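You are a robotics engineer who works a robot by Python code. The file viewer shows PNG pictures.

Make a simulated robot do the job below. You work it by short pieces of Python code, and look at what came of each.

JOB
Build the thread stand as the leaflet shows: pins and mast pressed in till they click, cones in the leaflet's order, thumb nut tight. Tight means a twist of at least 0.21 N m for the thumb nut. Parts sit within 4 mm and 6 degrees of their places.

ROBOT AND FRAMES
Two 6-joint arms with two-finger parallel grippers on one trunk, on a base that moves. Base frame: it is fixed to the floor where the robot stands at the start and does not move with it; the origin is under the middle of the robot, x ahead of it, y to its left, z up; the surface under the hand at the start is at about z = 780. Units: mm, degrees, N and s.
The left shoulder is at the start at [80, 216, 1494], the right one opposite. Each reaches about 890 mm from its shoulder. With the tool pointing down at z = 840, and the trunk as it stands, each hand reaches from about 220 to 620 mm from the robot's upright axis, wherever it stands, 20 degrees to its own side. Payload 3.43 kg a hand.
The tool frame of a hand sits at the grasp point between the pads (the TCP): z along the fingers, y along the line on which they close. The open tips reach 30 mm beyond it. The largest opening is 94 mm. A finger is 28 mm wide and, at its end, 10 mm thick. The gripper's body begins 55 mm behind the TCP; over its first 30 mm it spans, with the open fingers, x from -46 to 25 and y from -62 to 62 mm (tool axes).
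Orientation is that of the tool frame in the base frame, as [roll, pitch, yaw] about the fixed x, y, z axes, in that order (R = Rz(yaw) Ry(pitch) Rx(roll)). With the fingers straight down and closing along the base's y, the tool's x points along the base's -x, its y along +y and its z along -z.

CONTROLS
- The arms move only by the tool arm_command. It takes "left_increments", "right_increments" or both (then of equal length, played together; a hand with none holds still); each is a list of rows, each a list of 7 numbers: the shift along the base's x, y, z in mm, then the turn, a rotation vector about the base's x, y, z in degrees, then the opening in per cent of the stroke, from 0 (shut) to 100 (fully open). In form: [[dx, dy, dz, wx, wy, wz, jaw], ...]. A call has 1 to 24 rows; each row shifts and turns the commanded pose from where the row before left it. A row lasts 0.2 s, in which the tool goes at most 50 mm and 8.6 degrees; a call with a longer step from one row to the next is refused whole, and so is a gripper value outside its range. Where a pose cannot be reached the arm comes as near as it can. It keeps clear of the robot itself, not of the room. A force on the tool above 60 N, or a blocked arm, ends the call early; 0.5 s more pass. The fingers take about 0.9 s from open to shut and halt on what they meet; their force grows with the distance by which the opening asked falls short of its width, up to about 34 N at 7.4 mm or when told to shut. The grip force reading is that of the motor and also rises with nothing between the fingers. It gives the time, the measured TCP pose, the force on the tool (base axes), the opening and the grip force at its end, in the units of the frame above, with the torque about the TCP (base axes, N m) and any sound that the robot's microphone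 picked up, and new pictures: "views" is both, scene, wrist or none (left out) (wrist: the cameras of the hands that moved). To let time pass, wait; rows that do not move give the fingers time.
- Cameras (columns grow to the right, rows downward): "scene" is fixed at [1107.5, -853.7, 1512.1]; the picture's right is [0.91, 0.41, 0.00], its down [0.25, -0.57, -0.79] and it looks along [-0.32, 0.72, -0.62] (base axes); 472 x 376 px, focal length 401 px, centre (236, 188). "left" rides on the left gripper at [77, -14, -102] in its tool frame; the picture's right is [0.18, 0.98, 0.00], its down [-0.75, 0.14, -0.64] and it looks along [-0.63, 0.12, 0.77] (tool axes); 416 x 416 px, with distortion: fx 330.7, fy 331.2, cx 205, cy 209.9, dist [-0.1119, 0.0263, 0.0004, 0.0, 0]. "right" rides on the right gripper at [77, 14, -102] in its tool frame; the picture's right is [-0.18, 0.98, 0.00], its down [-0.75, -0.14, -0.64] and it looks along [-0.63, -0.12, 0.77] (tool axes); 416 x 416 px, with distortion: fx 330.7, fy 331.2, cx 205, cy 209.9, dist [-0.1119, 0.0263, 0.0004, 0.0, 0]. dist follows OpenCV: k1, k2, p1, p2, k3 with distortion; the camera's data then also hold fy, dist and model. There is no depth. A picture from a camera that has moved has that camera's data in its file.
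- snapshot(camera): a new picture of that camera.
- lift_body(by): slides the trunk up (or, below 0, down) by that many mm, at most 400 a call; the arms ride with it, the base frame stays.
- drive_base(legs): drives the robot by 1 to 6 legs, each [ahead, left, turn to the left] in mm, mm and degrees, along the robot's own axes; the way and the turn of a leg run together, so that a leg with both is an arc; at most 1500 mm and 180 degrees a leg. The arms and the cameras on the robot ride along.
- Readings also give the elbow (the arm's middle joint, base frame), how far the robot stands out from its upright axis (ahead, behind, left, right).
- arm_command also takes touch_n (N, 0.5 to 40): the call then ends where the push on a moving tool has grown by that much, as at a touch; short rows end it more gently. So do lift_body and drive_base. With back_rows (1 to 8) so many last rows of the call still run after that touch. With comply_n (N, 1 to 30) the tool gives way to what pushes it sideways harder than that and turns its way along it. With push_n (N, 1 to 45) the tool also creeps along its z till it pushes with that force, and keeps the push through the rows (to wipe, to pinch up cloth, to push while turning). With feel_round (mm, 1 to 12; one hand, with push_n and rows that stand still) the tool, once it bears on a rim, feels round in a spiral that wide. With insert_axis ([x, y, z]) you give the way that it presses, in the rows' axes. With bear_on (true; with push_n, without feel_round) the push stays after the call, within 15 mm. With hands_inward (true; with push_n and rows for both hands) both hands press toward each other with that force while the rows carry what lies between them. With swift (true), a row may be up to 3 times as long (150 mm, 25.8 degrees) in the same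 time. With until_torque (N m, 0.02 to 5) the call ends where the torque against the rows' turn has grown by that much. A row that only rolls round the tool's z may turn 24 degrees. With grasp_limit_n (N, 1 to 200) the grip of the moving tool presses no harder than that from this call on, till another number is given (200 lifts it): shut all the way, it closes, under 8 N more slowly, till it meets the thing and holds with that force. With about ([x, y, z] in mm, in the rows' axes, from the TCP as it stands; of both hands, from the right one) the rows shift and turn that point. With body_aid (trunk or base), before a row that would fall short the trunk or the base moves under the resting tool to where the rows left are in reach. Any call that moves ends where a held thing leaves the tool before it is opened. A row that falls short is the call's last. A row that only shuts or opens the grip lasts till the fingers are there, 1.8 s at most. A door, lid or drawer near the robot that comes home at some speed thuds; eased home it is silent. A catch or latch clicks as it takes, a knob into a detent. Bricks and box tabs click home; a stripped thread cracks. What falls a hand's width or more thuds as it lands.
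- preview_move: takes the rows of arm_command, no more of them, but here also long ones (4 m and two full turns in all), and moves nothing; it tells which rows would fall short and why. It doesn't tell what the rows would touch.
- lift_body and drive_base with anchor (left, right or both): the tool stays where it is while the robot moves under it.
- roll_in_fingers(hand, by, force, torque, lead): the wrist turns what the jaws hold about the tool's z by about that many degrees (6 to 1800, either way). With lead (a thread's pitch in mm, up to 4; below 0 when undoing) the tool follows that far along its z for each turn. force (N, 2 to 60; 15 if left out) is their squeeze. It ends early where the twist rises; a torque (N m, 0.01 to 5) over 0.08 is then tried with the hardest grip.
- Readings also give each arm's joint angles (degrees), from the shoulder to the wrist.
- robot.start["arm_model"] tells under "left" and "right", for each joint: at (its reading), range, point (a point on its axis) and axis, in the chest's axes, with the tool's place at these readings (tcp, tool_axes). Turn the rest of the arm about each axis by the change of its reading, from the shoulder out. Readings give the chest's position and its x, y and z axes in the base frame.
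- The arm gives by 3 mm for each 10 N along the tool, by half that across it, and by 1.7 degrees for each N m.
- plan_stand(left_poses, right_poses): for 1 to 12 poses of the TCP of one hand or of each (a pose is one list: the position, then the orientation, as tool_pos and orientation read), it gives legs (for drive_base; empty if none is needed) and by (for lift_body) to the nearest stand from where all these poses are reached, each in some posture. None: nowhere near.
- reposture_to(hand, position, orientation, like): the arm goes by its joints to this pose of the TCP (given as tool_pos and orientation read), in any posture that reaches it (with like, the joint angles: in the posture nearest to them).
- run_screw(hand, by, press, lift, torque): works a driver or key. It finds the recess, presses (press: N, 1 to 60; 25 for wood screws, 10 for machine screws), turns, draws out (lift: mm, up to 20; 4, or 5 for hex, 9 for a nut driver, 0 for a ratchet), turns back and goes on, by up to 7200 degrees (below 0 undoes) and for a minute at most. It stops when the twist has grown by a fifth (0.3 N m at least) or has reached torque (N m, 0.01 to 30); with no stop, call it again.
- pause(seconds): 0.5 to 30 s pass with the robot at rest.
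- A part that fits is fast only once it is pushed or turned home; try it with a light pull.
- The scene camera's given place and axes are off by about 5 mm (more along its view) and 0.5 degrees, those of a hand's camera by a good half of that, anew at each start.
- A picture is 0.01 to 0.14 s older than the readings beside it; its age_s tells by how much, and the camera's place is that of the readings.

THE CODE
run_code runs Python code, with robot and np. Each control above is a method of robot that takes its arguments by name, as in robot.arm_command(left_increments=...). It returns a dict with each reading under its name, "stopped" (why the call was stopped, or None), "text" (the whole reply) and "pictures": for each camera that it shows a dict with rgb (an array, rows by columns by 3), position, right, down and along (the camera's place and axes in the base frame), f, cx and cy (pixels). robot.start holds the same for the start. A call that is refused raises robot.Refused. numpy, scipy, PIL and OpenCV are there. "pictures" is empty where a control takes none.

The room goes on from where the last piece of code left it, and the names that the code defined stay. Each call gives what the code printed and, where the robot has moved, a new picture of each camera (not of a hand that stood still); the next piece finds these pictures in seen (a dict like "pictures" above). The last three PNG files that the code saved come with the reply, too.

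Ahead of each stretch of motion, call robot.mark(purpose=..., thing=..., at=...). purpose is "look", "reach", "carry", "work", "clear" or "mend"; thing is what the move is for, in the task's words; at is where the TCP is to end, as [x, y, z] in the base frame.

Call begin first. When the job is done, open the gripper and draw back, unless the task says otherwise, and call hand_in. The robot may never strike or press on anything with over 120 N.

Request:
begin()

```text
The code runs in /workdir/runs/start0.
clock: 0.0
left_tool_pos: [596.9, 189.1, 1089.0]
left_orientation: [-179.9, 0.0, 180.0]
left_contact_force: [-0.6, 0.4, 0.4]
left_torque: [-0.02, -0.04, -0.01]
left_gripper_width: 94.1
left_finger_force: 0.0
left_joint angles: [-2.9, 29.7, 0.0, 84.6, 0.0, -114.3, 2.9]
left_elbow: [292.0, 205.2, 1200.2]
right_tool_pos: [439.0, -286.9, 1014.0]
right_orientation: [180.0, -0.1, -180.0]
right_contact_force: [0.1, -0.9, 0.7]
right_torque: [0.01, -0.03, 0.01]
right_gripper_width: 94.2
right_finger_force: 0.0
right_joint angles: [11.0, 3.2, 0.0, 108.8, 0.0, -112.0, -11.0]
right_elbow: [134.9, -227.2, 1134.0]
trunk travel left (down, up): [-826.0, 14.0]
robot x, y, heading: [0.5, 2.6, -0.1]
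stands out: [642.0, 332.0, 304.0, 347.0]
chest position: [0.5, -0.3, 1493.7]
chest axes: [[1.0, 0.0, -0.0002], [0.0, 1.0, 0.0], [0.0002, 0.0, 1.0]]
at 0 s; pictures: scene, right, left
```

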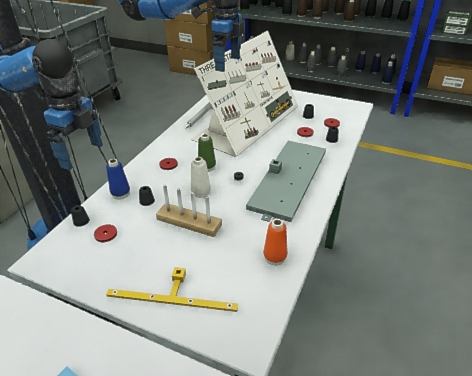

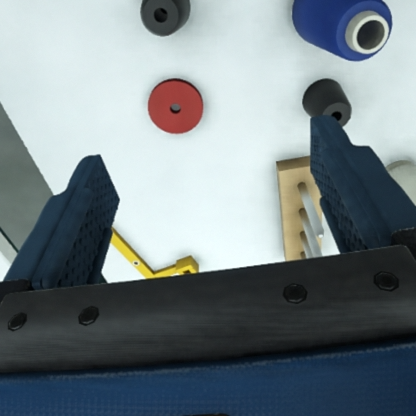

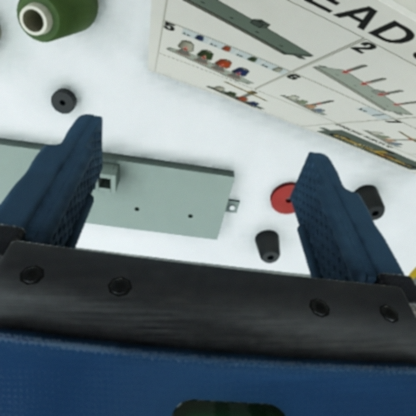

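```python
from PIL import Image
import cv2, json
print(robot.start.keys())
for k,v in robot.start.items():
    if k not in('pictures','text'): print(k,v)
for c,p in robot.start['pictures'].items():
    print(c,{k:v for k,v in p.items() if k!='rgb'})
def up(rgb,name,box=None,s=3):
    im=Image.fromarray(np.asarray(rgb,dtype=np.uint8))
    if box: im=im.crop(box)
    im=im.resize((int(im.width*s),int(im.height*s)),Image.LANCZOS); im.save(name)
P=robot.start['pictures']
up(P['scene']['rgb'],'a.png',s=3)
up(P['scene']['rgb'],'b.png',(180,20,310,165),s=8)
up(P['left']['rgb'],'c.png',s=3)
```

```text
dict_keys(['stopped', 'text', 'clock', 'left_tool_pos', 'left_orientation', 'left_contact_force', 'left_torque', 'left_gripper_width', 'left_finger_force', 'left_joint angles', 'left_elbow', 'right_tool_pos', 'right_orientation', 'right_contact_force', 'right_torque', 'right_gripper_width', 'right_finger_force', 'right_joint angles', 'right_elbow', 'trunk travel left (down, up)', 'robot x, y, heading', 'stands out', 'chest position', 'chest axes', 'pictures', 'arm_model'])
stopped None
clock 0.0
left_tool_pos [596.9, 189.1, 1089.0]
left_orientation [-179.9, 0.0, 180.0]
left_contact_force [-0.6, 0.4, 0.4]
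left_torque [-0.02, -0.04, -0.01]
left_gripper_width 94.1
left_finger_force 0.0
left_joint angles [-2.9, 29.7, 0.0, 84.6, 0.0, -114.3, 2.9]
left_elbow [292.0, 205.2, 1200.2]
right_tool_pos [439.0, -286.9, 1014.0]
right_orientation [180.0, -0.1, -180.0]
right_contact_force [0.1, -0.9, 0.7]
right_torque [0.01, -0.03, 0.01]
right_gripper_width 94.2
right_finger_force 0.0
right_joint angles [11.0, 3.2, 0.0, 108.8, 0.0, -112.0, -11.0]
right_elbow [134.9, -227.2, 1134.0]
trunk travel left (down, up) [-826.0, 14.0]
robot x, y, heading [0.5, 2.6, -0.1]
stands out [642.0, 332.0, 304.0, 347.0]
chest position [0.5, -0.3, 1493.7]
chest axes [[1.0, 0.0, -0.0002], [0.0, 1.0, 0.0], [0.0002, 0.0, 1.0]]
arm_model {'left': {'at': [-2.88, 29.69, 0.0, 84.58, 0.0, -114.27, 2.88], 'range': [[-107.0, 107.0], [-66.0, 124.0], [0.0, 0.0], [2.0, 147.0], [-164.0, 164.0], [-115.0, 115.0], [-172.0, 172.0]], 'point': [[79.6, 215.7, 102.1], [79.6, 215.7, 0.2], [133.5, 213.0, -94.2], [291.1, 205.0, -296.3], [398.8, 199.6, -288.2], [595.4, 189.7, -199.4], [595.4, 189.7, -269.4]], 'axis': [[-0.0002, 0.0, 1.0], [-0.0502, -0.9987, 0.0], [0.0, 0.0, 0.0], [-0.0502, -0.9987, 0.0], [-0.9103, 0.0458, -0.4113], [-0.0502, -0.9987, 0.0], [-0.0003, 0.0, 1.0]], 'slides': [False, False, False, False, False, False, False], 'tcp': [595.5, 189.7, -404.4], 'tool_axes': [[-1.0, 0.0, -0.0003], [0.0, 1.0, 0.0], [0.0003, 0.0, -1.0]]}, 'right': {'at': [10.96, 3.17, 0.0, 108.8, 0.0, -111.98, -10.95], 'range': [[-107.0, 107.0], [-66.0, 124.0], [0.0, 0.0], [2.0, 147.0], [-164.0, 164.0], [-115.0, 115.0], [-172.0, 172.0]], 'point': [[79.6, -215.6, 102.1], [79.6, -215.6, 0.2], [85.6, -216.7, -108.3], [135.7, -226.4, -359.6], [241.8, -247.0, -355.9], [438.4, -285.1, -275.0], [438.4, -285.1, -345.0]], 'axis': [[0.0002, 0.0, -1.0], [-0.1901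, -0.9818, 0.0], [0.0, 0.0, 0.0], [-0.1901, -0.9818, 0.0], [0.9103, -0.1763, 0.3744], [-0.1901, -0.9818, -0.0001], [0.0002, 0.0, -1.0]], 'slides': [False, False, False, False, False, False, False], 'tcp': [438.4, -285.1, -480.0], 'tool_axes': [[-1.0, 0.0002, -0.0002], [0.0002, 1.0, 0.0], [0.0002, 0.0, -1.0]]}}
scene {'position': array([1107.5, -853.7, 1512.1]), 'right': array([0.9131, 0.4078, 0.    ]), 'down': array([ 0.2524, -0.5651, -0.7855]), 'along': array([-0.3203,  0.7172, -0.6189]), 'f': 401.4, 'cx': 236.0, 'cy': 188.0, 'age_s': 0.049}
right {'position': array([ 362.6, -270.7, 1114. ]), 'right': array([ 1.838e-01,  9.830e-01, -2.000e-04]), 'down': array([ 0.754 , -0.1408,  0.6415]), 'along': array([ 0.6306, -0.118 , -0.767 ]), 'f': 330.7, 'cx': 205.0, 'cy': 209.9, 'fy': 331.2, 'dist': array([-0.1119,  0.0263,  0.0004,  0.    ,  0.    ]), 'model': 'radial', 'age_s': 0.022}
left {'position': array([ 518.1,  174.2, 1191.2]), 'right': array([-1.849e-01,  9.828e-01,  1.000e-04]), 'down': array([0.7536, 0.1417, 0.6419]), 'along': array([ 0.6308,  0.1187, -0.7668]), 'f': 330.7, 'cx': 205.0, 'cy': 209.9, 'fy': 331.2, 'dist': array([-0.1119,  0.0263,  0.0004,  0.    ,  0.    ]), 'model': 'radial', 'age_s': 0.029}
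at 0 s; pictures: a.png, b.png, c.png
```

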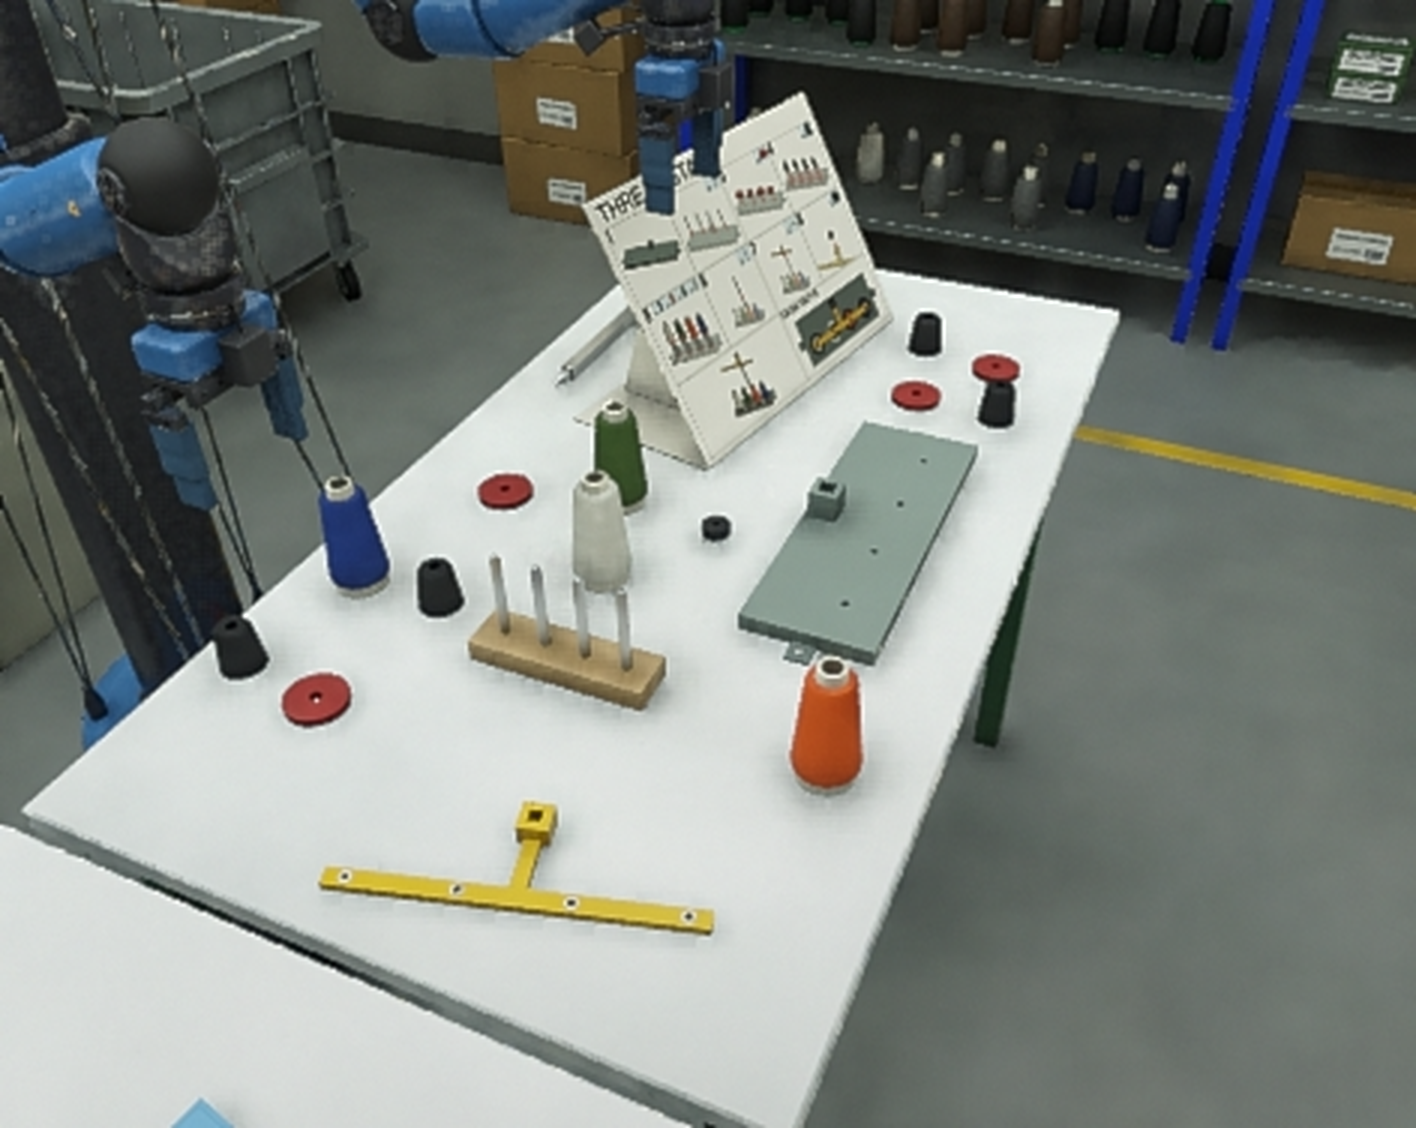

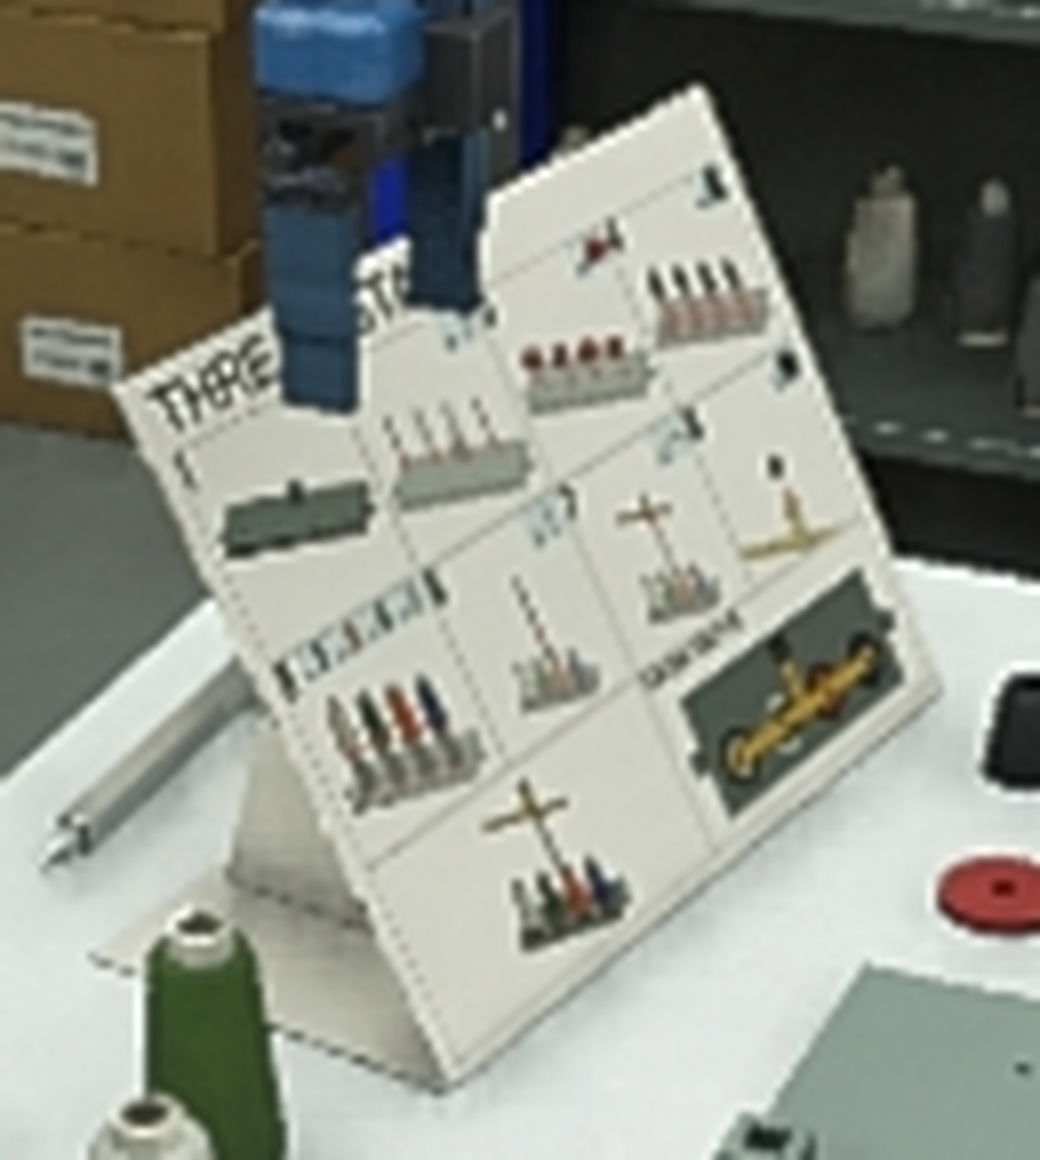

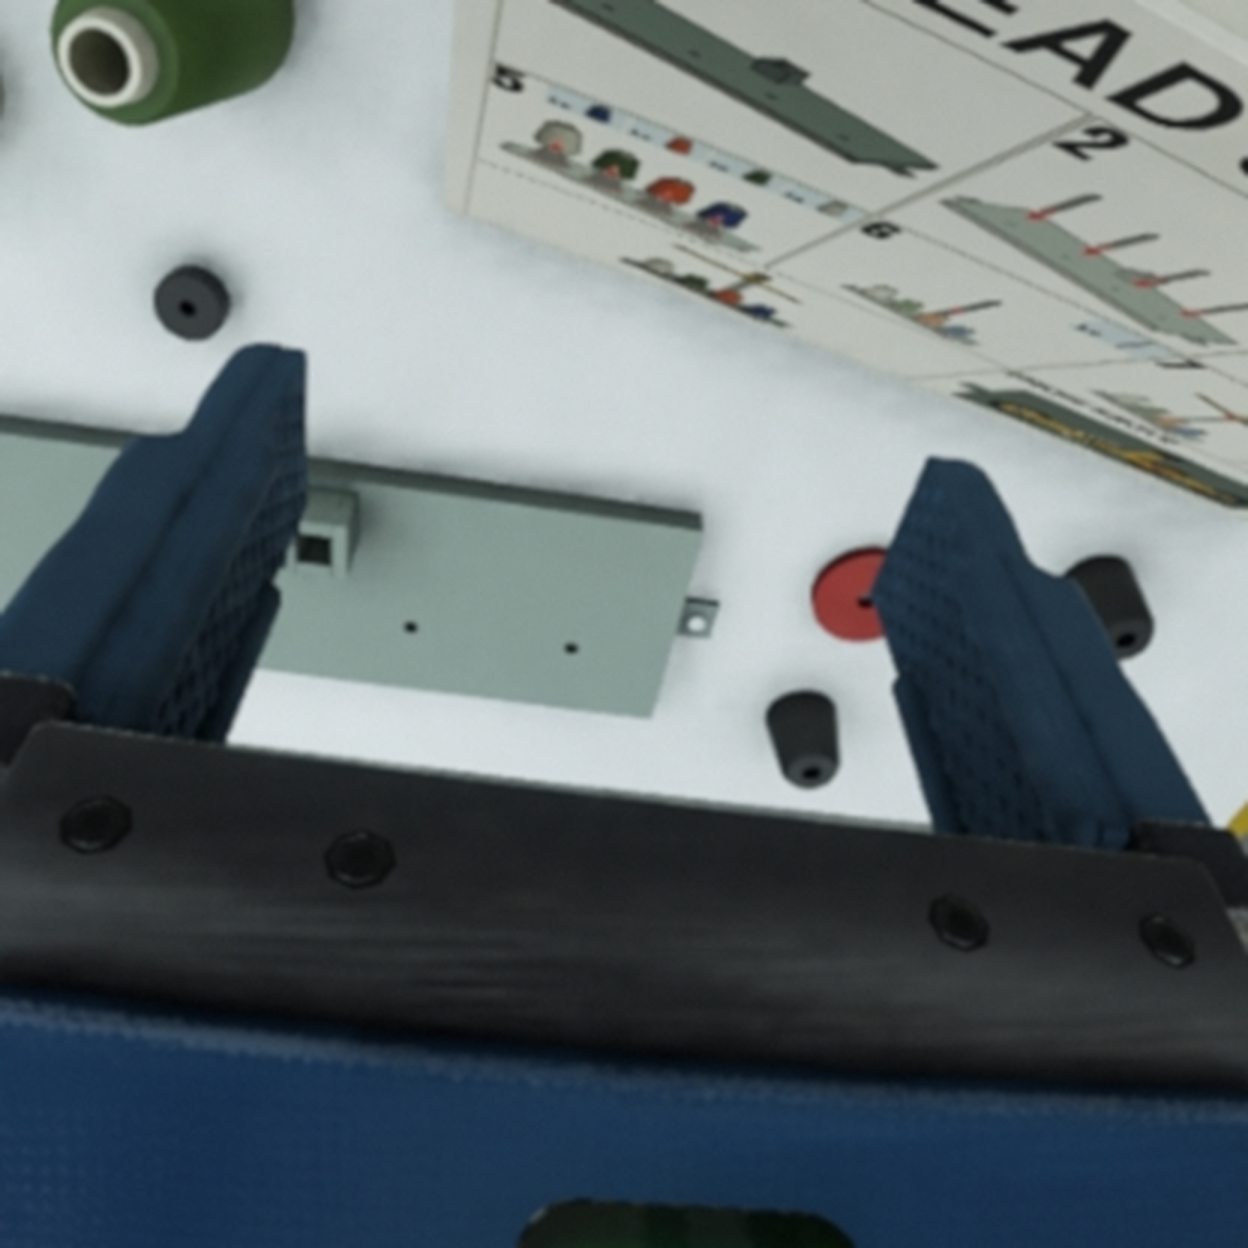

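```python
from scipy.spatial.transform import Rotation as Rot
def Kof(p): return np.array([[p['f'],0,p['cx']],[0,p.get('fy',p['f']),p['cy']],[0,0,1.]])
def Dof(p): return np.array(p.get('dist',np.zeros(5)),float)
def Rc(p): return np.array([p['right'],p['down'],p['along']],float).T
def ray(p,u,v):
    n=cv2.undistortPointsIter(np.array([[[u,v]]],float),Kof(p),Dof(p),None,None,(3,50,1e-9))[0,0]
    d=Rc(p)@np.array([n[0],n[1],1.]); return d/np.linalg.norm(d)
def onz(p,u,v,z):
    d=ray(p,u,v); o=np.array(p['position'],float); return o+d*(z-o[2])/d[2]
def proj(p,X):
    X=np.atleast_2d(np.array(X,float)); c=(X-np.array(p['position']))@Rc(p)
    return cv2.projectPoints(c,np.zeros(3),np.zeros(3),Kof(p),Dof(p))[0].reshape(-1,2)
def tri(obs):
    A=np.zeros((3,3));b=np.zeros(3)
    for p,u,v in obs:
        d=ray(p,u,v);M=np.eye(3)-np.outer(d,d);A+=M;b+=M@np.array(p['position'])
    X=np.linalg.solve(A,b)
    return X,[np.round(proj(p,X)[0]-[u,v],1) for p,u,v in obs]
def avg(cam,n=8):
    ps=[robot.snapshot(camera=cam)['pictures'][cam] for i in range(n)]
    p=dict(ps[-1]); p['rgb']=np.mean([q['rgb'].astype(float) for q in ps],0).round().astype(np.uint8); return p
np.set_printoptions(precision=1,suppress=True)
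r=robot.snapshot(camera='scene'); print(r.keys(), r['text'])
S0=avg('scene',10); L0=avg('left',6); R0=avg('right',6)
up(S0['rgb'],'a.png',(190,25,305,160),s=9)
up(S0['rgb'],'b.png',(50,120,240,250),s=7)
up(R0['rgb'],'c.png',s=3)
print(robot.snapshot(camera='scene')['text'])
```

```text
dict_keys(['stopped', 'text', 'taken', 'pictures']) taken
taken
at 0 s; pictures: a.png, b.png, c.png
```

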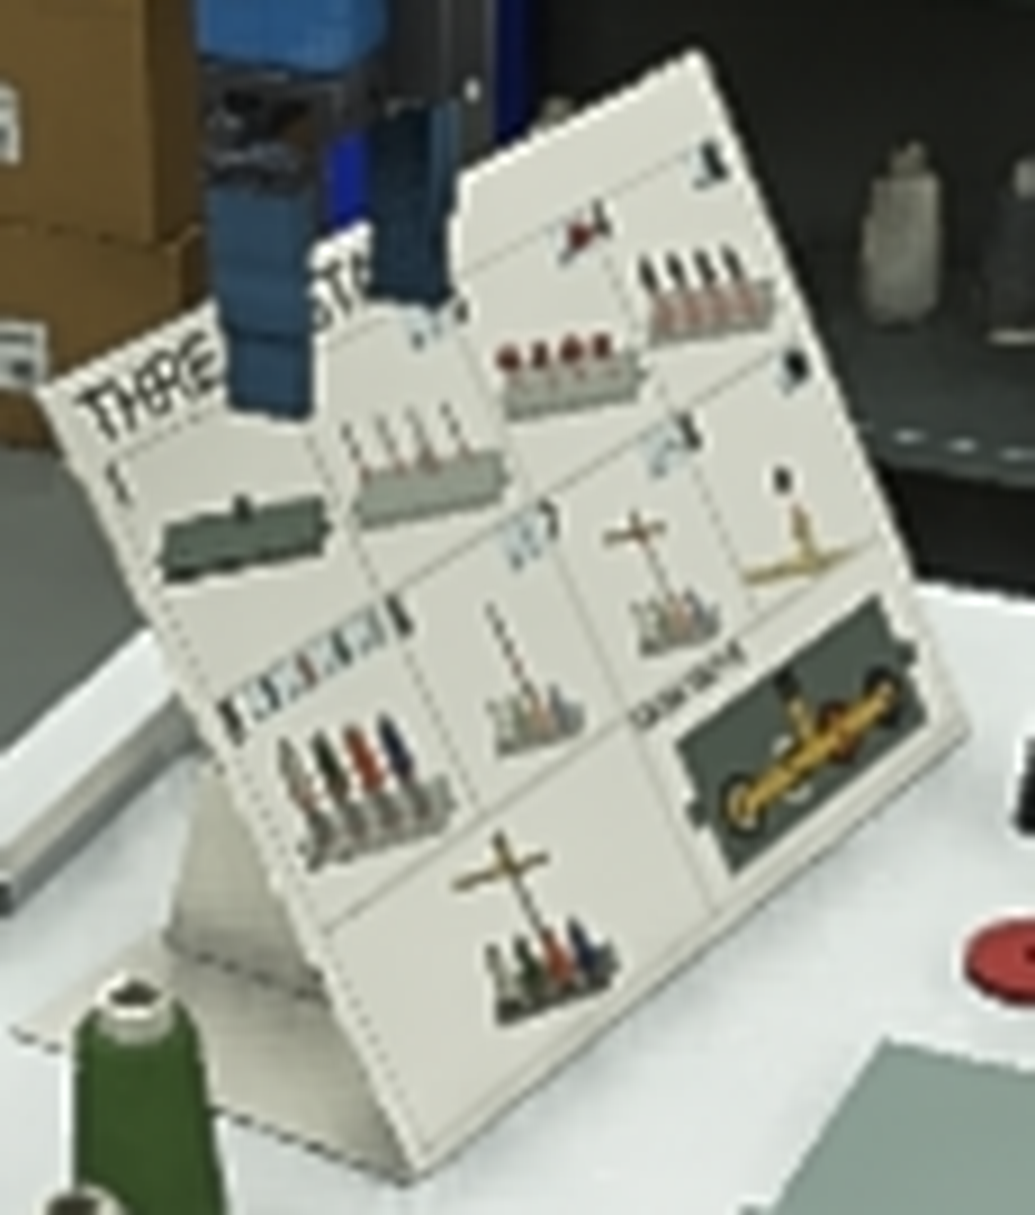

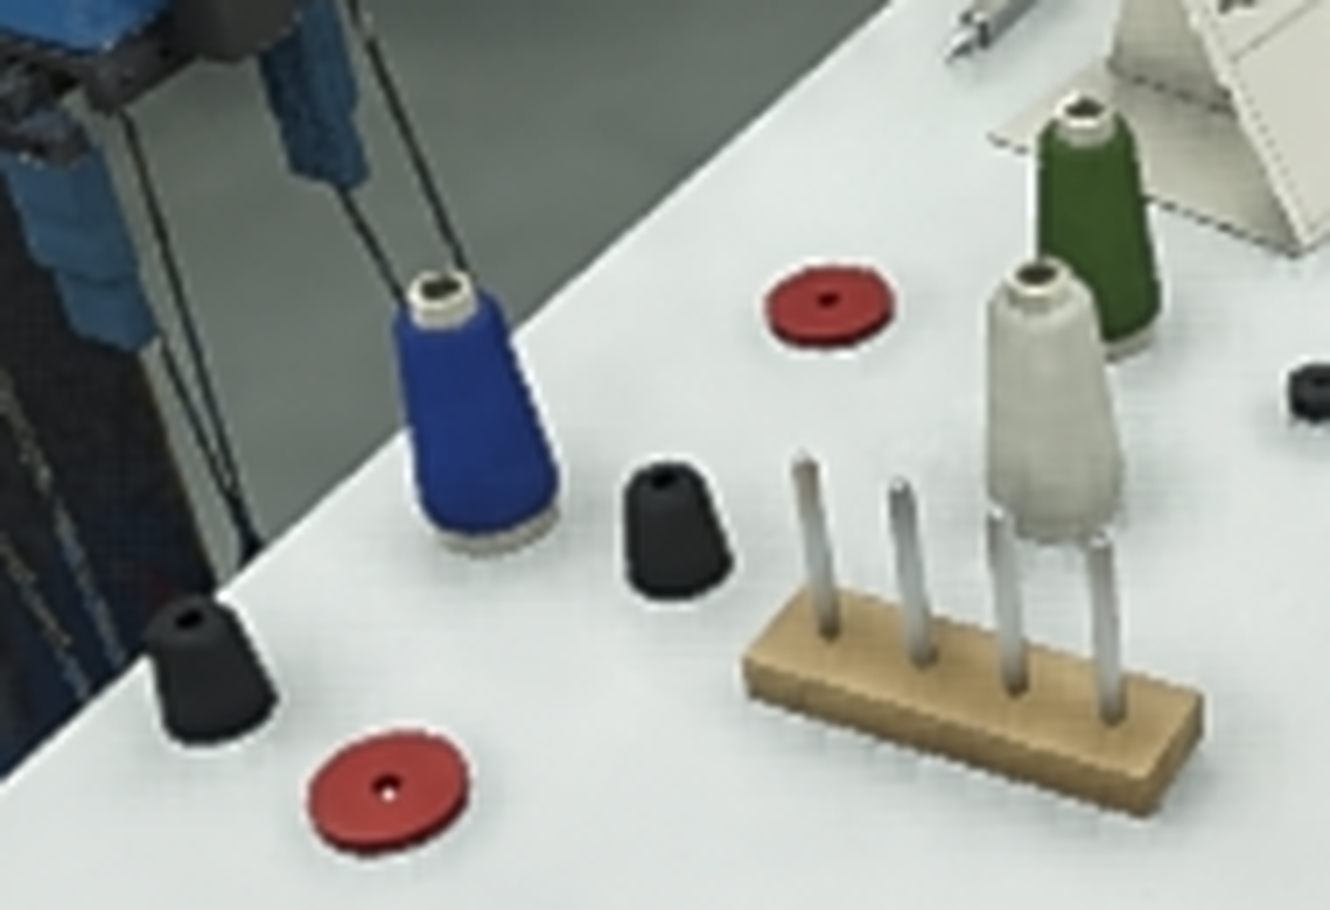

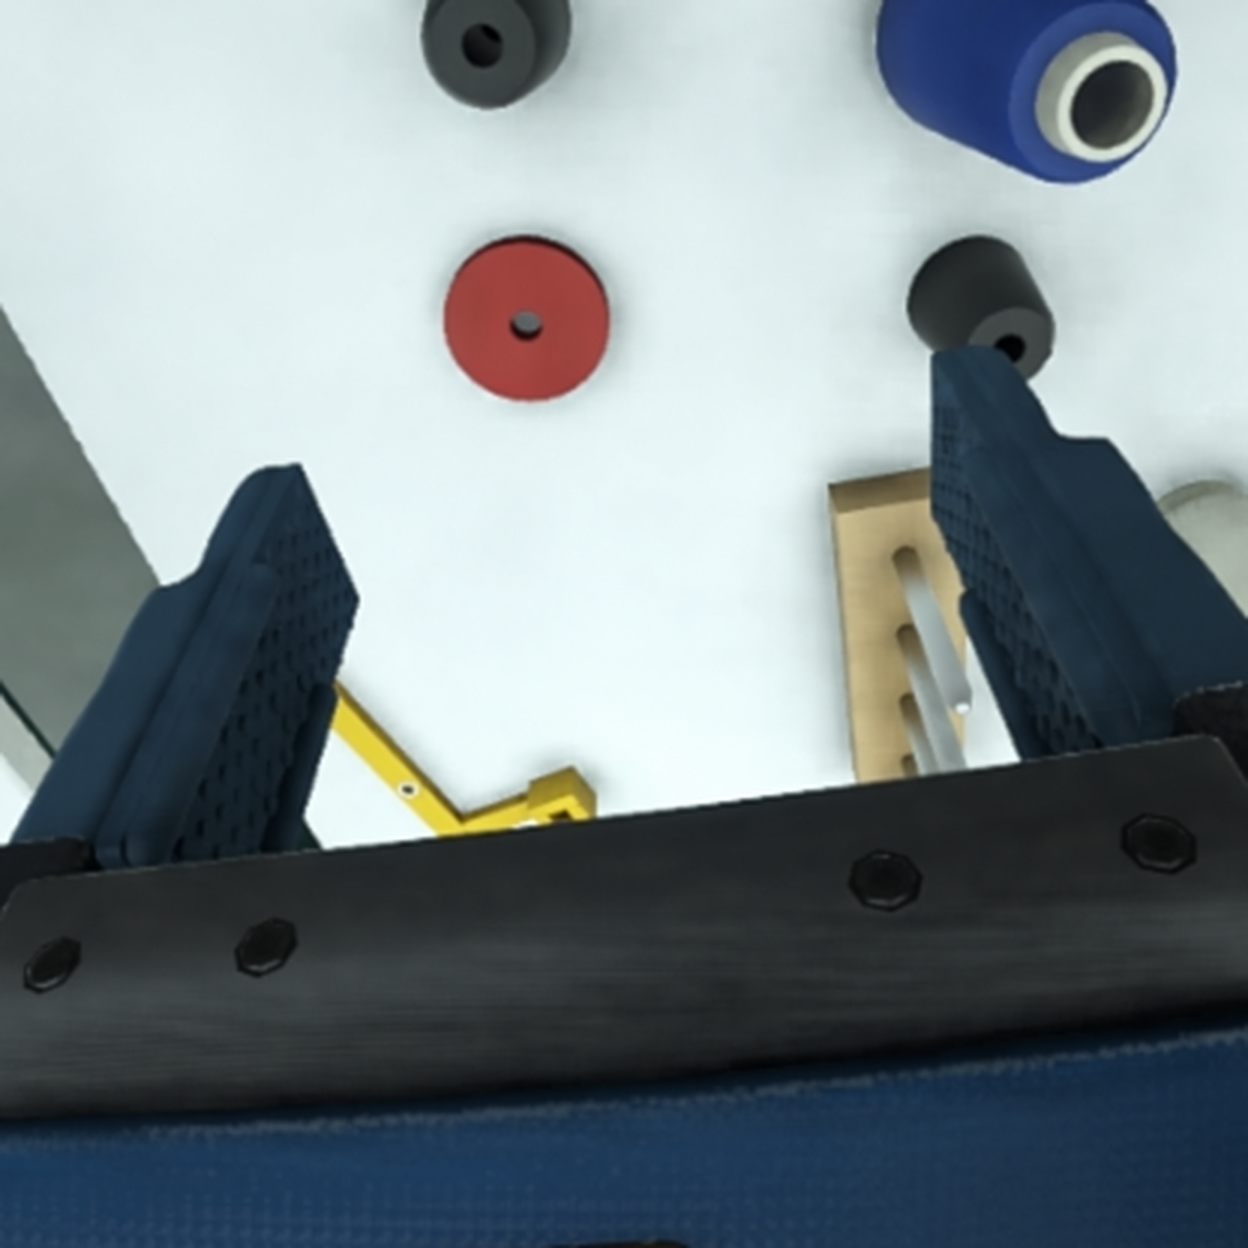

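```python
def s3(u,v): return ((u+.5)/3-.5,(v+.5)/3-.5)
pts={'discR1':((316,697),(526,318),None),'holderR1top':((233,623),(482,45),None),'bluetop':((339,484),(1112,103),None),
'holderR2top':((436,566),(1009,348),None),'pin1top':((495,556),(962,707),None),'pin1bot':((505,631),(905,560),None),
'greentop':((614,407),None,(100,60)),'nut':((716,523),None,(187,308)),'socket':((827,486),None,(314,550)),'h3':((900,504),None,(410,627)),'h4':((923,461),None,(571,648)),
'discL1':((915,393),None,(866,601)),'holderL1':((999,387),None,(811,772)),'holderL2':((928,317),None,(1127,639)),'basecorner':((976,446),None,(652,716)),'basec2':((865,424),None,(700,529))}
for k,(s,r_,l) in pts.items():
    o=[(S0,*s3(*s))]
    if r_: o.append((R0,*s3(*r_)))
    if l: o.append((L0,*s3(*l)))
    print(k,*tri(o))
for k,(u,v,z) in {'disc2':(505,489,786),'discL2':(995,366,786),'orange':(832,667,900),'white':(595,478,900),'h1':(845,603,800),'h2':(874,551,800),'armhub':(535,815,800),'armL':(345,876,788),'armR':(688,916,788),'masttip':(558,384,788),'mastend':(632,320,788),
 'leafBL':(708,465,780),'leafBR':(891,321,780),'leafFoot':(573,418,780),'tab1':(23,809,780),'tab2':(1118,312,780),'tab3':(805,1120,780),'tab4':(620,288,780),'pin4bot':(627,667,800)}.items():
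    print(k,onz(S0,*s3(u,v),z))
# rectify the leaflet
src=np.float32([[40,385],[697,48],[968,735],[410,1180]])/9+np.float32([190,25])-.5
dst=np.float32([[0,0],[1260,0],[1260,900],[0,900]])
H=cv2.getPerspectiveTransform(src,dst)
Image.fromarray(cv2.warpPerspective(S0['rgb'],H,(1260,900),flags=cv2.INTER_CUBIC)).save('a.png')
up(L0['rgb'],'b.png',(140,0,416,180),s=5)
```

```text
discR1 [ 493.9 -320.6  784.1] [array([-2.7,  1.1]), array([6.2, 3.1])]
holderR1top [ 402.7 -306.8  825.6] [array([-3.2,  0.8]), array([9.1, 5.1])]
bluetop [ 426.7 -167.4  887.8] [array([-1.8,  1.6]), array([9.4, 4.1])]
holderR2top [ 517.3 -163.7  818.3] [array([-1.9,  1.9]), array([6.8, 3.3])]
pin1top [ 610.9 -195.   882.7] [array([-1.3,  1.7]), array([5. , 2.8])]
pin1bot [ 610.6 -195.7  799.3] [array([-1.4,  1.5]), array([4.1, 2.1])]
greentop [593.4  47.6 897.2] [array([-2.6,  0.1]), array([5.3, 9.4])]
nut [710.4  31.1 798.6] [array([-2.9,  0.7]), array([3.6, 6.7])]
socket [804.6  91.9 829. ] [array([-2.8,  1.5]), array([3. , 6.3])]
h3 [870.3 134.3 797.4] [array([-2.7,  1.8]), array([2.5, 5.7])]
h4 [869.8 220.  797. ] [array([-2.6,  1.9]), array([2.5, 5.8])]
discL1 [817.7 370.  787.2] [array([-2.4,  2.1]), array([2.8, 6.3])]
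holderL1 [915.5 365.4 820.6] [array([-2. ,  2.2]), array([2.4, 5.2])]
holderL2 [793.2 500.6 818.9] [array([-2.1,  2.4]), array([3.4, 6.6])]
basecorner [914.3 273.9 795. ] [array([-2.5,  2.2]), array([2.4, 5.7])]
basec2 [786.8 271.3 793.2] [array([-2.8,  2. ]), array([3. , 7.2])]
disc2 [481.4  18.4 786. ]
discL2 [892.  493.5 786. ]
orange [ 923.8 -218.8  900. ]
white [644.8 -70.4 900. ]
h1 [876.1 -29.1 800. ]
h2 [876.1  56.8 800. ]
armhub [ 743.4 -361.1  800. ]
armL [ 639.5 -459.   788. ]
armR [ 883.2 -387.9  788. ]
masttip [424.  232.1 788. ]
mastend [429.2 417.7 788. ]
leafBL [655.3 156.2 780. ]
leafBR [735.8 568.9 780. ]
leafFoot [471.7 182.3 780. ]
tab1 [ 364.8 -505.2  780. ]
tab2 [1005.6  718.1  780. ]
tab3 [1009.6 -488.5  780. ]
tab4 [362.7 511.3 780. ]
pin4bot [ 732.4 -187.2  800. ]
at 0 s; pictures: a.png, b.png
```

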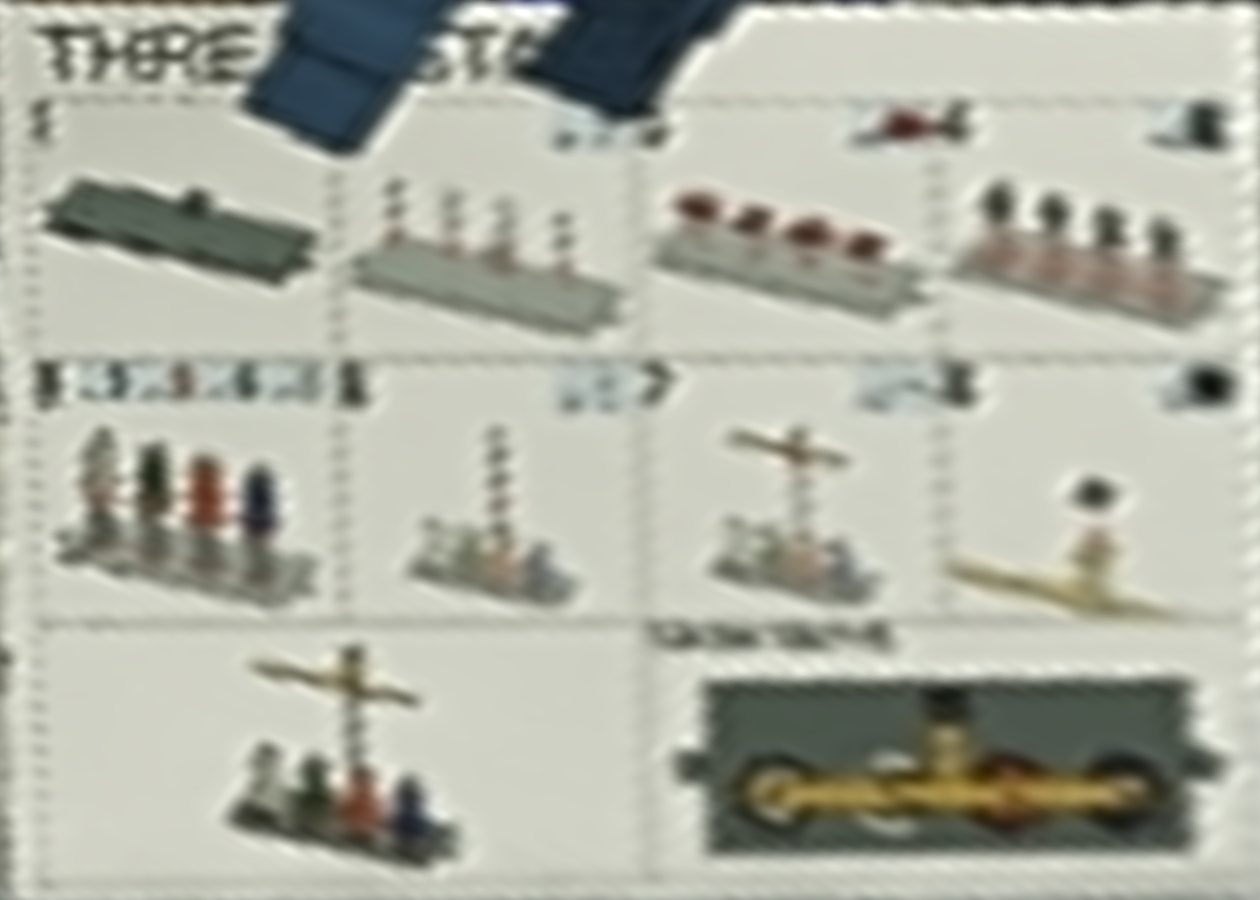

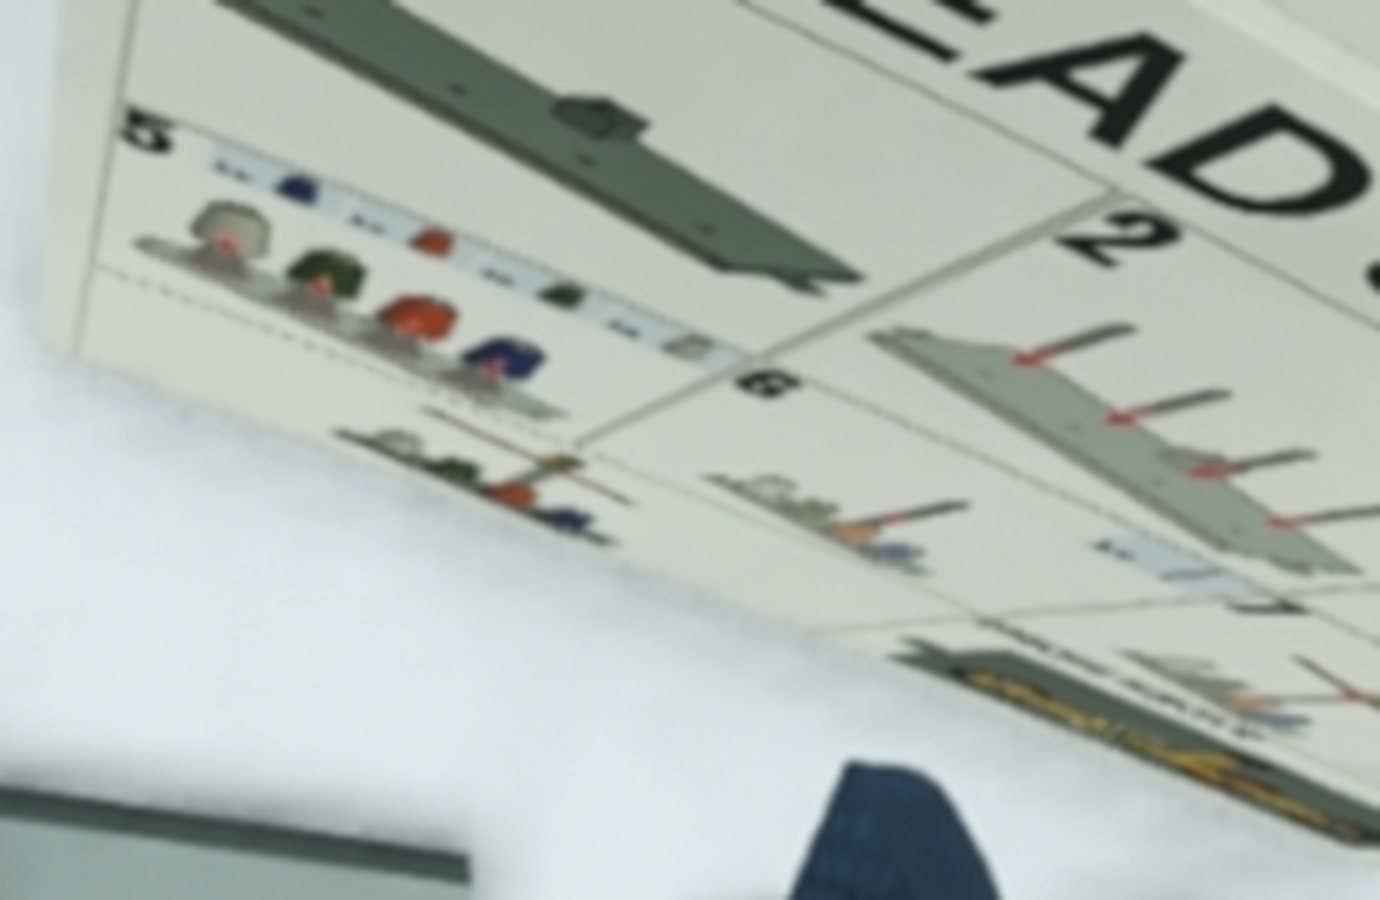

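```python
D=[180,0,180]
def ps(**k):
    try:
        r=robot.plan_stand(**k); print({a:b for a,b in r.items() if a!='pictures'})
    except Exception as e: print('ERR',e)
ps(right_poses=[[872,-35,880]+D,[872,220,880]+D,[611,-195,880]+D,[732,-187,880]+D])
ps(right_poses=[[872,-35,830]+D,[872,50,830]+D,[611,-195,880]+D,[732,-187,880]+D,[494,-321,812]+D,[403,-307,820]+D,[924,-219,890]+D],left_poses=[[872,135,830]+D,[872,220,830]+D])
ps(left_poses=[[892,493,812]+D,[915,365,820]+D,[872,135,830]+D])
ps(left_poses=[[1000,0,812]+D])
ps(left_poses=[[427,400,812]+D])
up(S0['rgb'],'a.png',(0,0,160,280),s=5)
up(S0['rgb'],'b.png',(230,80,400,280),s=6)
```

```text
{'stopped': None, 'text': 'legs: [[150.0, 75.0, 0.0], [0.0, 0.0, 60.0]]\nby: -100.0', 'legs': [[150.0, 75.0, 0.0], [0.0, 0.0, 60.0]], 'by': -100.0}
{'stopped': None, 'text': 'legs: None\nby: None', 'legs': None, 'by': None}
{'stopped': None, 'text': 'legs: [[150.0, 150.0, 0.0], [0.0, 0.0, -30.0]]\nby: -300.0', 'legs': [[150.0, 150.0, 0.0], [0.0, 0.0, -30.0]], 'by': -300.0}
{'stopped': None, 'text': 'legs: [[150.0, 0.0, 0.0], [0.0, 0.0, -60.0]]\nby: -400.0', 'legs': [[150.0, 0.0, 0.0], [0.0, 0.0, -60.0]], 'by': -400.0}
{'stopped': None, 'text': 'legs: []\nby: -100.0', 'legs': [], 'by': -100.0}
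at 0 s; pictures: scene, a.png, b.png
```

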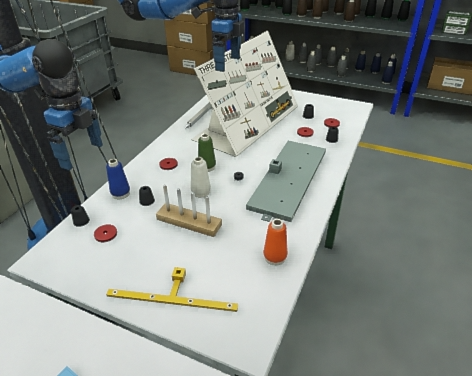

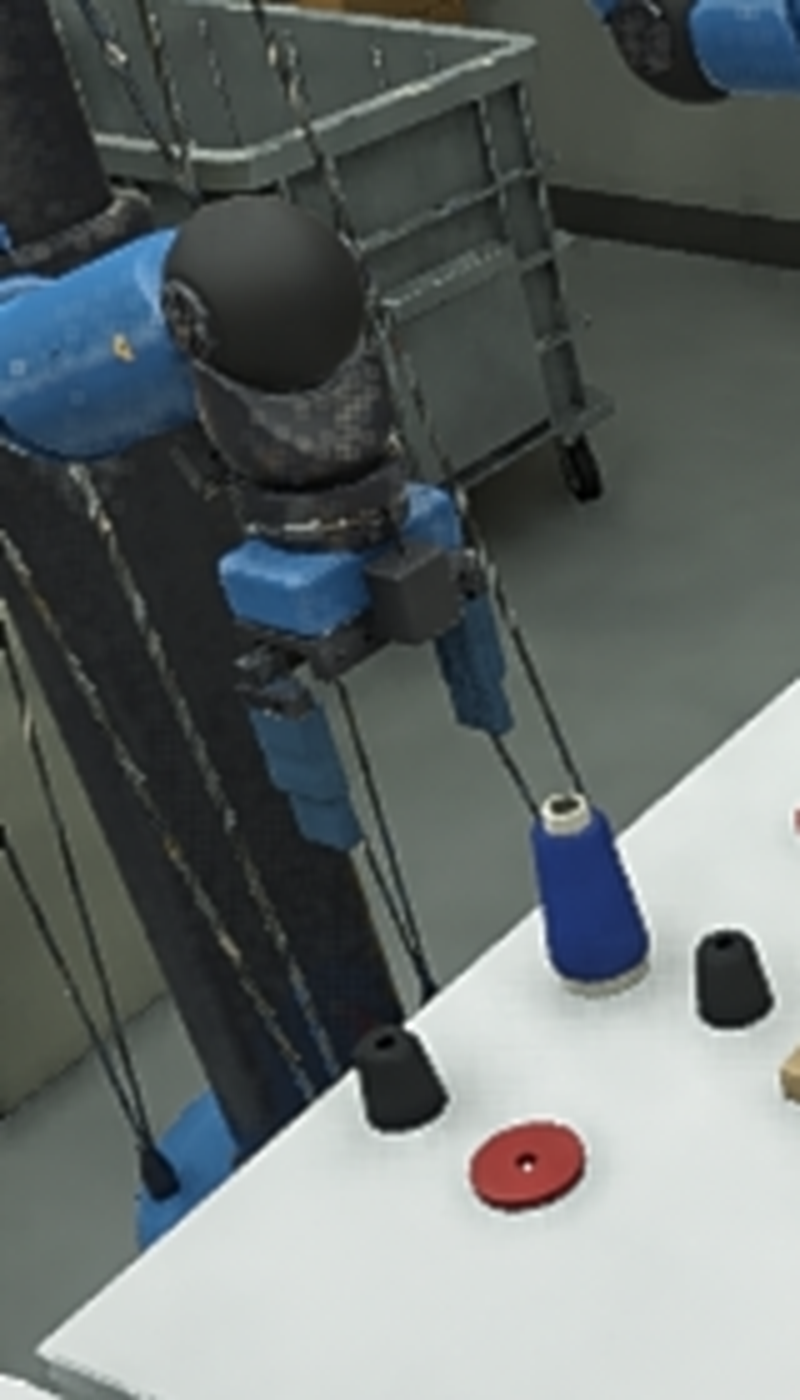

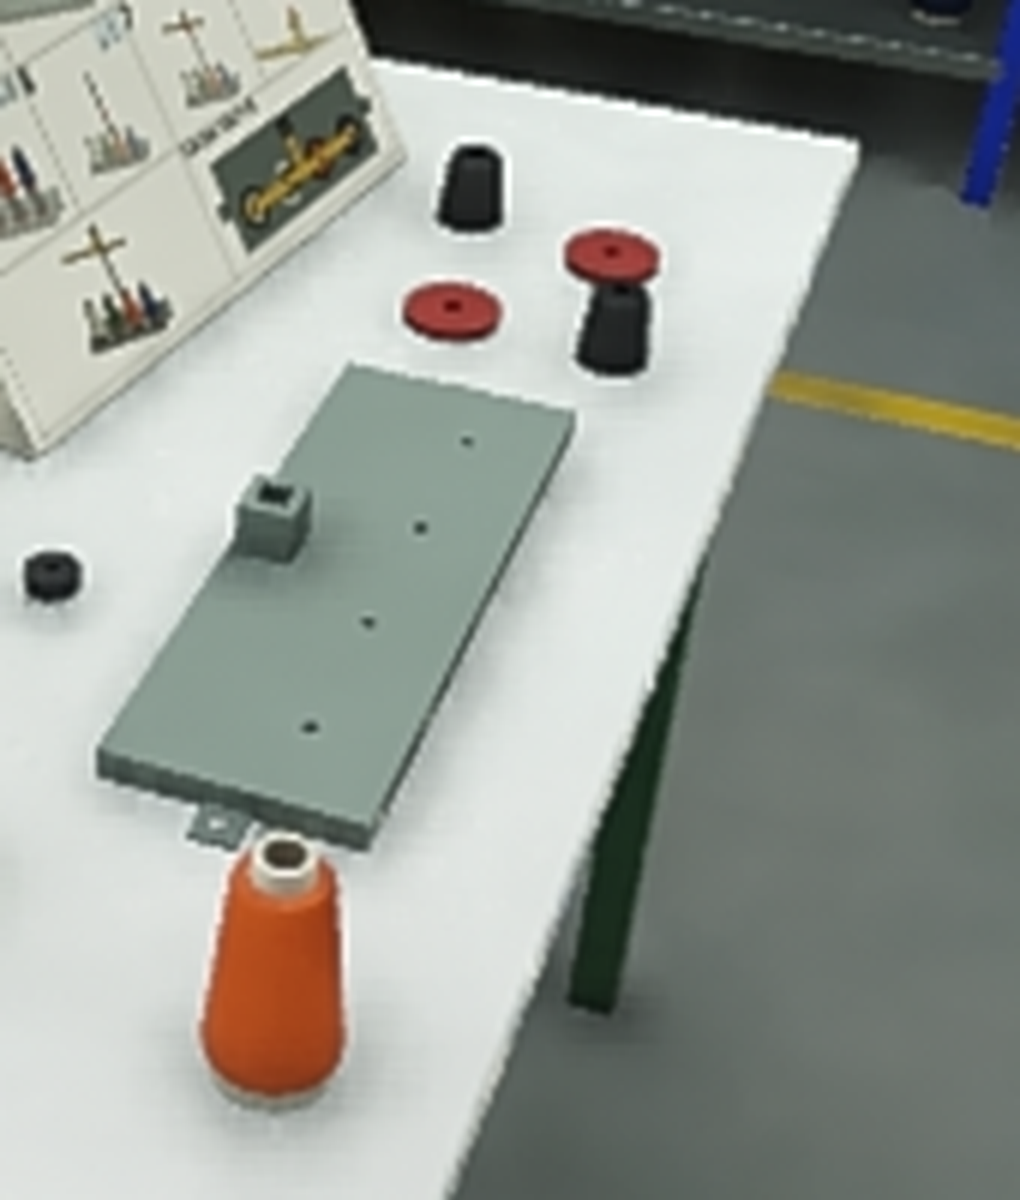

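```python
for x in (1040,1080,1120,1160): ps(left_poses=[[x,0,812]+D])
from scipy.optimize import least_squares
AM=robot.start['arm_model']
def fk(side,q,chest=(0,0,1494),head=0):
    m=AM[side]; R=np.eye(3); t=np.zeros(3); P=[]
    for i in range(7):
        p=np.array(m['point'][i]);a=np.array(m['axis'][i]); P.append(R@p+t)
        if np.linalg.norm(a)<.5: continue
        Ri=Rot.from_rotvec(a/np.linalg.norm(a)*np.radians(q[i]-m['at'][i])).as_matrix()
        t=t+R@(p-Ri@p); R=R@Ri
    P.append(R@np.array(m['tcp'])+t); Rt=R@np.array(m['tool_axes']).T
    Rh=Rot.from_euler('z',head,degrees=True).as_matrix()
    return np.array(P)@Rh.T+np.array(chest),Rh@Rt
IDX=[0,1,3,4,5,6]
def ik(side,pos,R,chest,head=0,q0=None):
    m=AM[side]; rg=np.array(m['range'])[IDX]; q0=np.array(m['at'] if q0 is None else q0,float)
    def full(x): q=np.zeros(7); q[IDX]=x; return q
    def f(x):
        P,Rt=fk(side,full(x),chest,head); return np.r_[P[-1]-pos,200*Rot.from_matrix(Rt@R.T).as_rotvec()]
    s=least_squares(f,np.clip(q0[IDX],rg[:,0]+.1,rg[:,1]-.1),bounds=(rg[:,0],rg[:,1]),max_nfev=60)
    return full(s.x),np.linalg.norm(s.fun)
def Rdown(yaw=0): return Rot.from_euler('xyz',[180,0,180+yaw],degrees=True).as_matrix()
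# leaflet top corners: intersect with the plane normal to its bottom edge
BL=onz(S0,*s3(708,465),780);BR=onz(S0,*s3(891,321),780); e=(BR-BL)/np.linalg.norm(BR-BL)
def onplane(p,u,v,P0,n):
    d=ray(p,u,v);o=np.array(p['position']);return o+d*((P0-o)@n)/(d@n)
TL=onplane(S0,*s3(583,203),BL,e);TR=onplane(S0,*s3(802,91),BR,e);print(BL,BR,TL,TR)
print(onz(L0,*s3(445,207),780))
```

```text
{'stopped': None, 'text': 'legs: None\nby: None', 'legs': None, 'by': None}
{'stopped': None, 'text': 'legs: None\nby: None', 'legs': None, 'by': None}
{'stopped': None, 'text': 'legs: None\nby: None', 'legs': None, 'by': None}
{'stopped': None, 'text': 'legs: None\nby: None', 'legs': None, 'by': None}
[655.3 156.2 780. ] [735.8 568.9 780. ] [ 502.   186.1 1040.7] [ 585.5  598.2 1049.1]
[649.3 128.4 780. ]
at 0 s; pictures: scene
```

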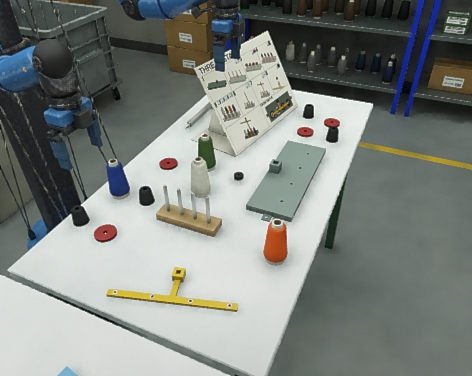

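```python
ps(left_poses=[[300,1300,900]+D])
ps(left_poses=[[300,1600,900]+D])
ps(right_poses=[[300,-1300,900]+D])
ps(left_poses=[[1020,0,812]+D])
ps(left_poses=[[1020,300,812]+D])
ps(left_poses=[[1020,600,812]+D])
ps(left_poses=[[1020,-300,812]+D])
for z in (150,200,250,300,350): print(z,onz(S0,31,238,z),onz(S0,85.6,198,z))
for nm,(u,v) in {'shelf foot':(1180,342),'cart wheel':(348,298),'table leg':(987,745),'box':(512,215)}.items(): print(nm,onz(S0,*s3(u,v),0))
```

```text
{'stopped': None, 'text': 'legs: [[0.0, 675.0, 0.0]]\nby: -100.0', 'legs': [[0.0, 675.0, 0.0]], 'by': -100.0}
{'stopped': None, 'text': 'legs: [[0.0, 975.0, 0.0]]\nby: -100.0', 'legs': [[0.0, 975.0, 0.0]], 'by': -100.0}
{'stopped': None, 'text': 'legs: None\nby: None', 'legs': None, 'by': None}
{'stopped': None, 'text': 'legs: None\nby: None', 'legs': None, 'by': None}
{'stopped': None, 'text': 'legs: None\nby: None', 'legs': None, 'by': None}
{'stopped': None, 'text': 'legs: [[675.0, 900.0, 0.0], [0.0, 0.0, -30.0]]\nby: -200.0', 'legs': [[675.0, 900.0, 0.0], [0.0, 0.0, -30.0]], 'by': -200.0}
{'stopped': None, 'text': 'legs: None\nby: None', 'legs': None, 'by': None}
150 [-327.7  -20.3  150. ] [-292.3  320.4  150. ]
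200 [-275.   -50.9  200. ] [-240.9  277.3  200. ]
250 [-222.3  -81.5  250. ] [-189.5  234.2  250. ]
300 [-169.6 -112.1  300. ] [-138.1  191.1  300. ]
350 [-116.9 -142.7  350. ] [-86.8 148.  350. ]
shelf foot [1075.9 2280.6    0. ]
cart wheel [-1102.5  1595.1     0. ]
table leg [960.1 639.    0. ]
box [-994.7 2300.4    0. ]
at 0 s; pictures: scene
```

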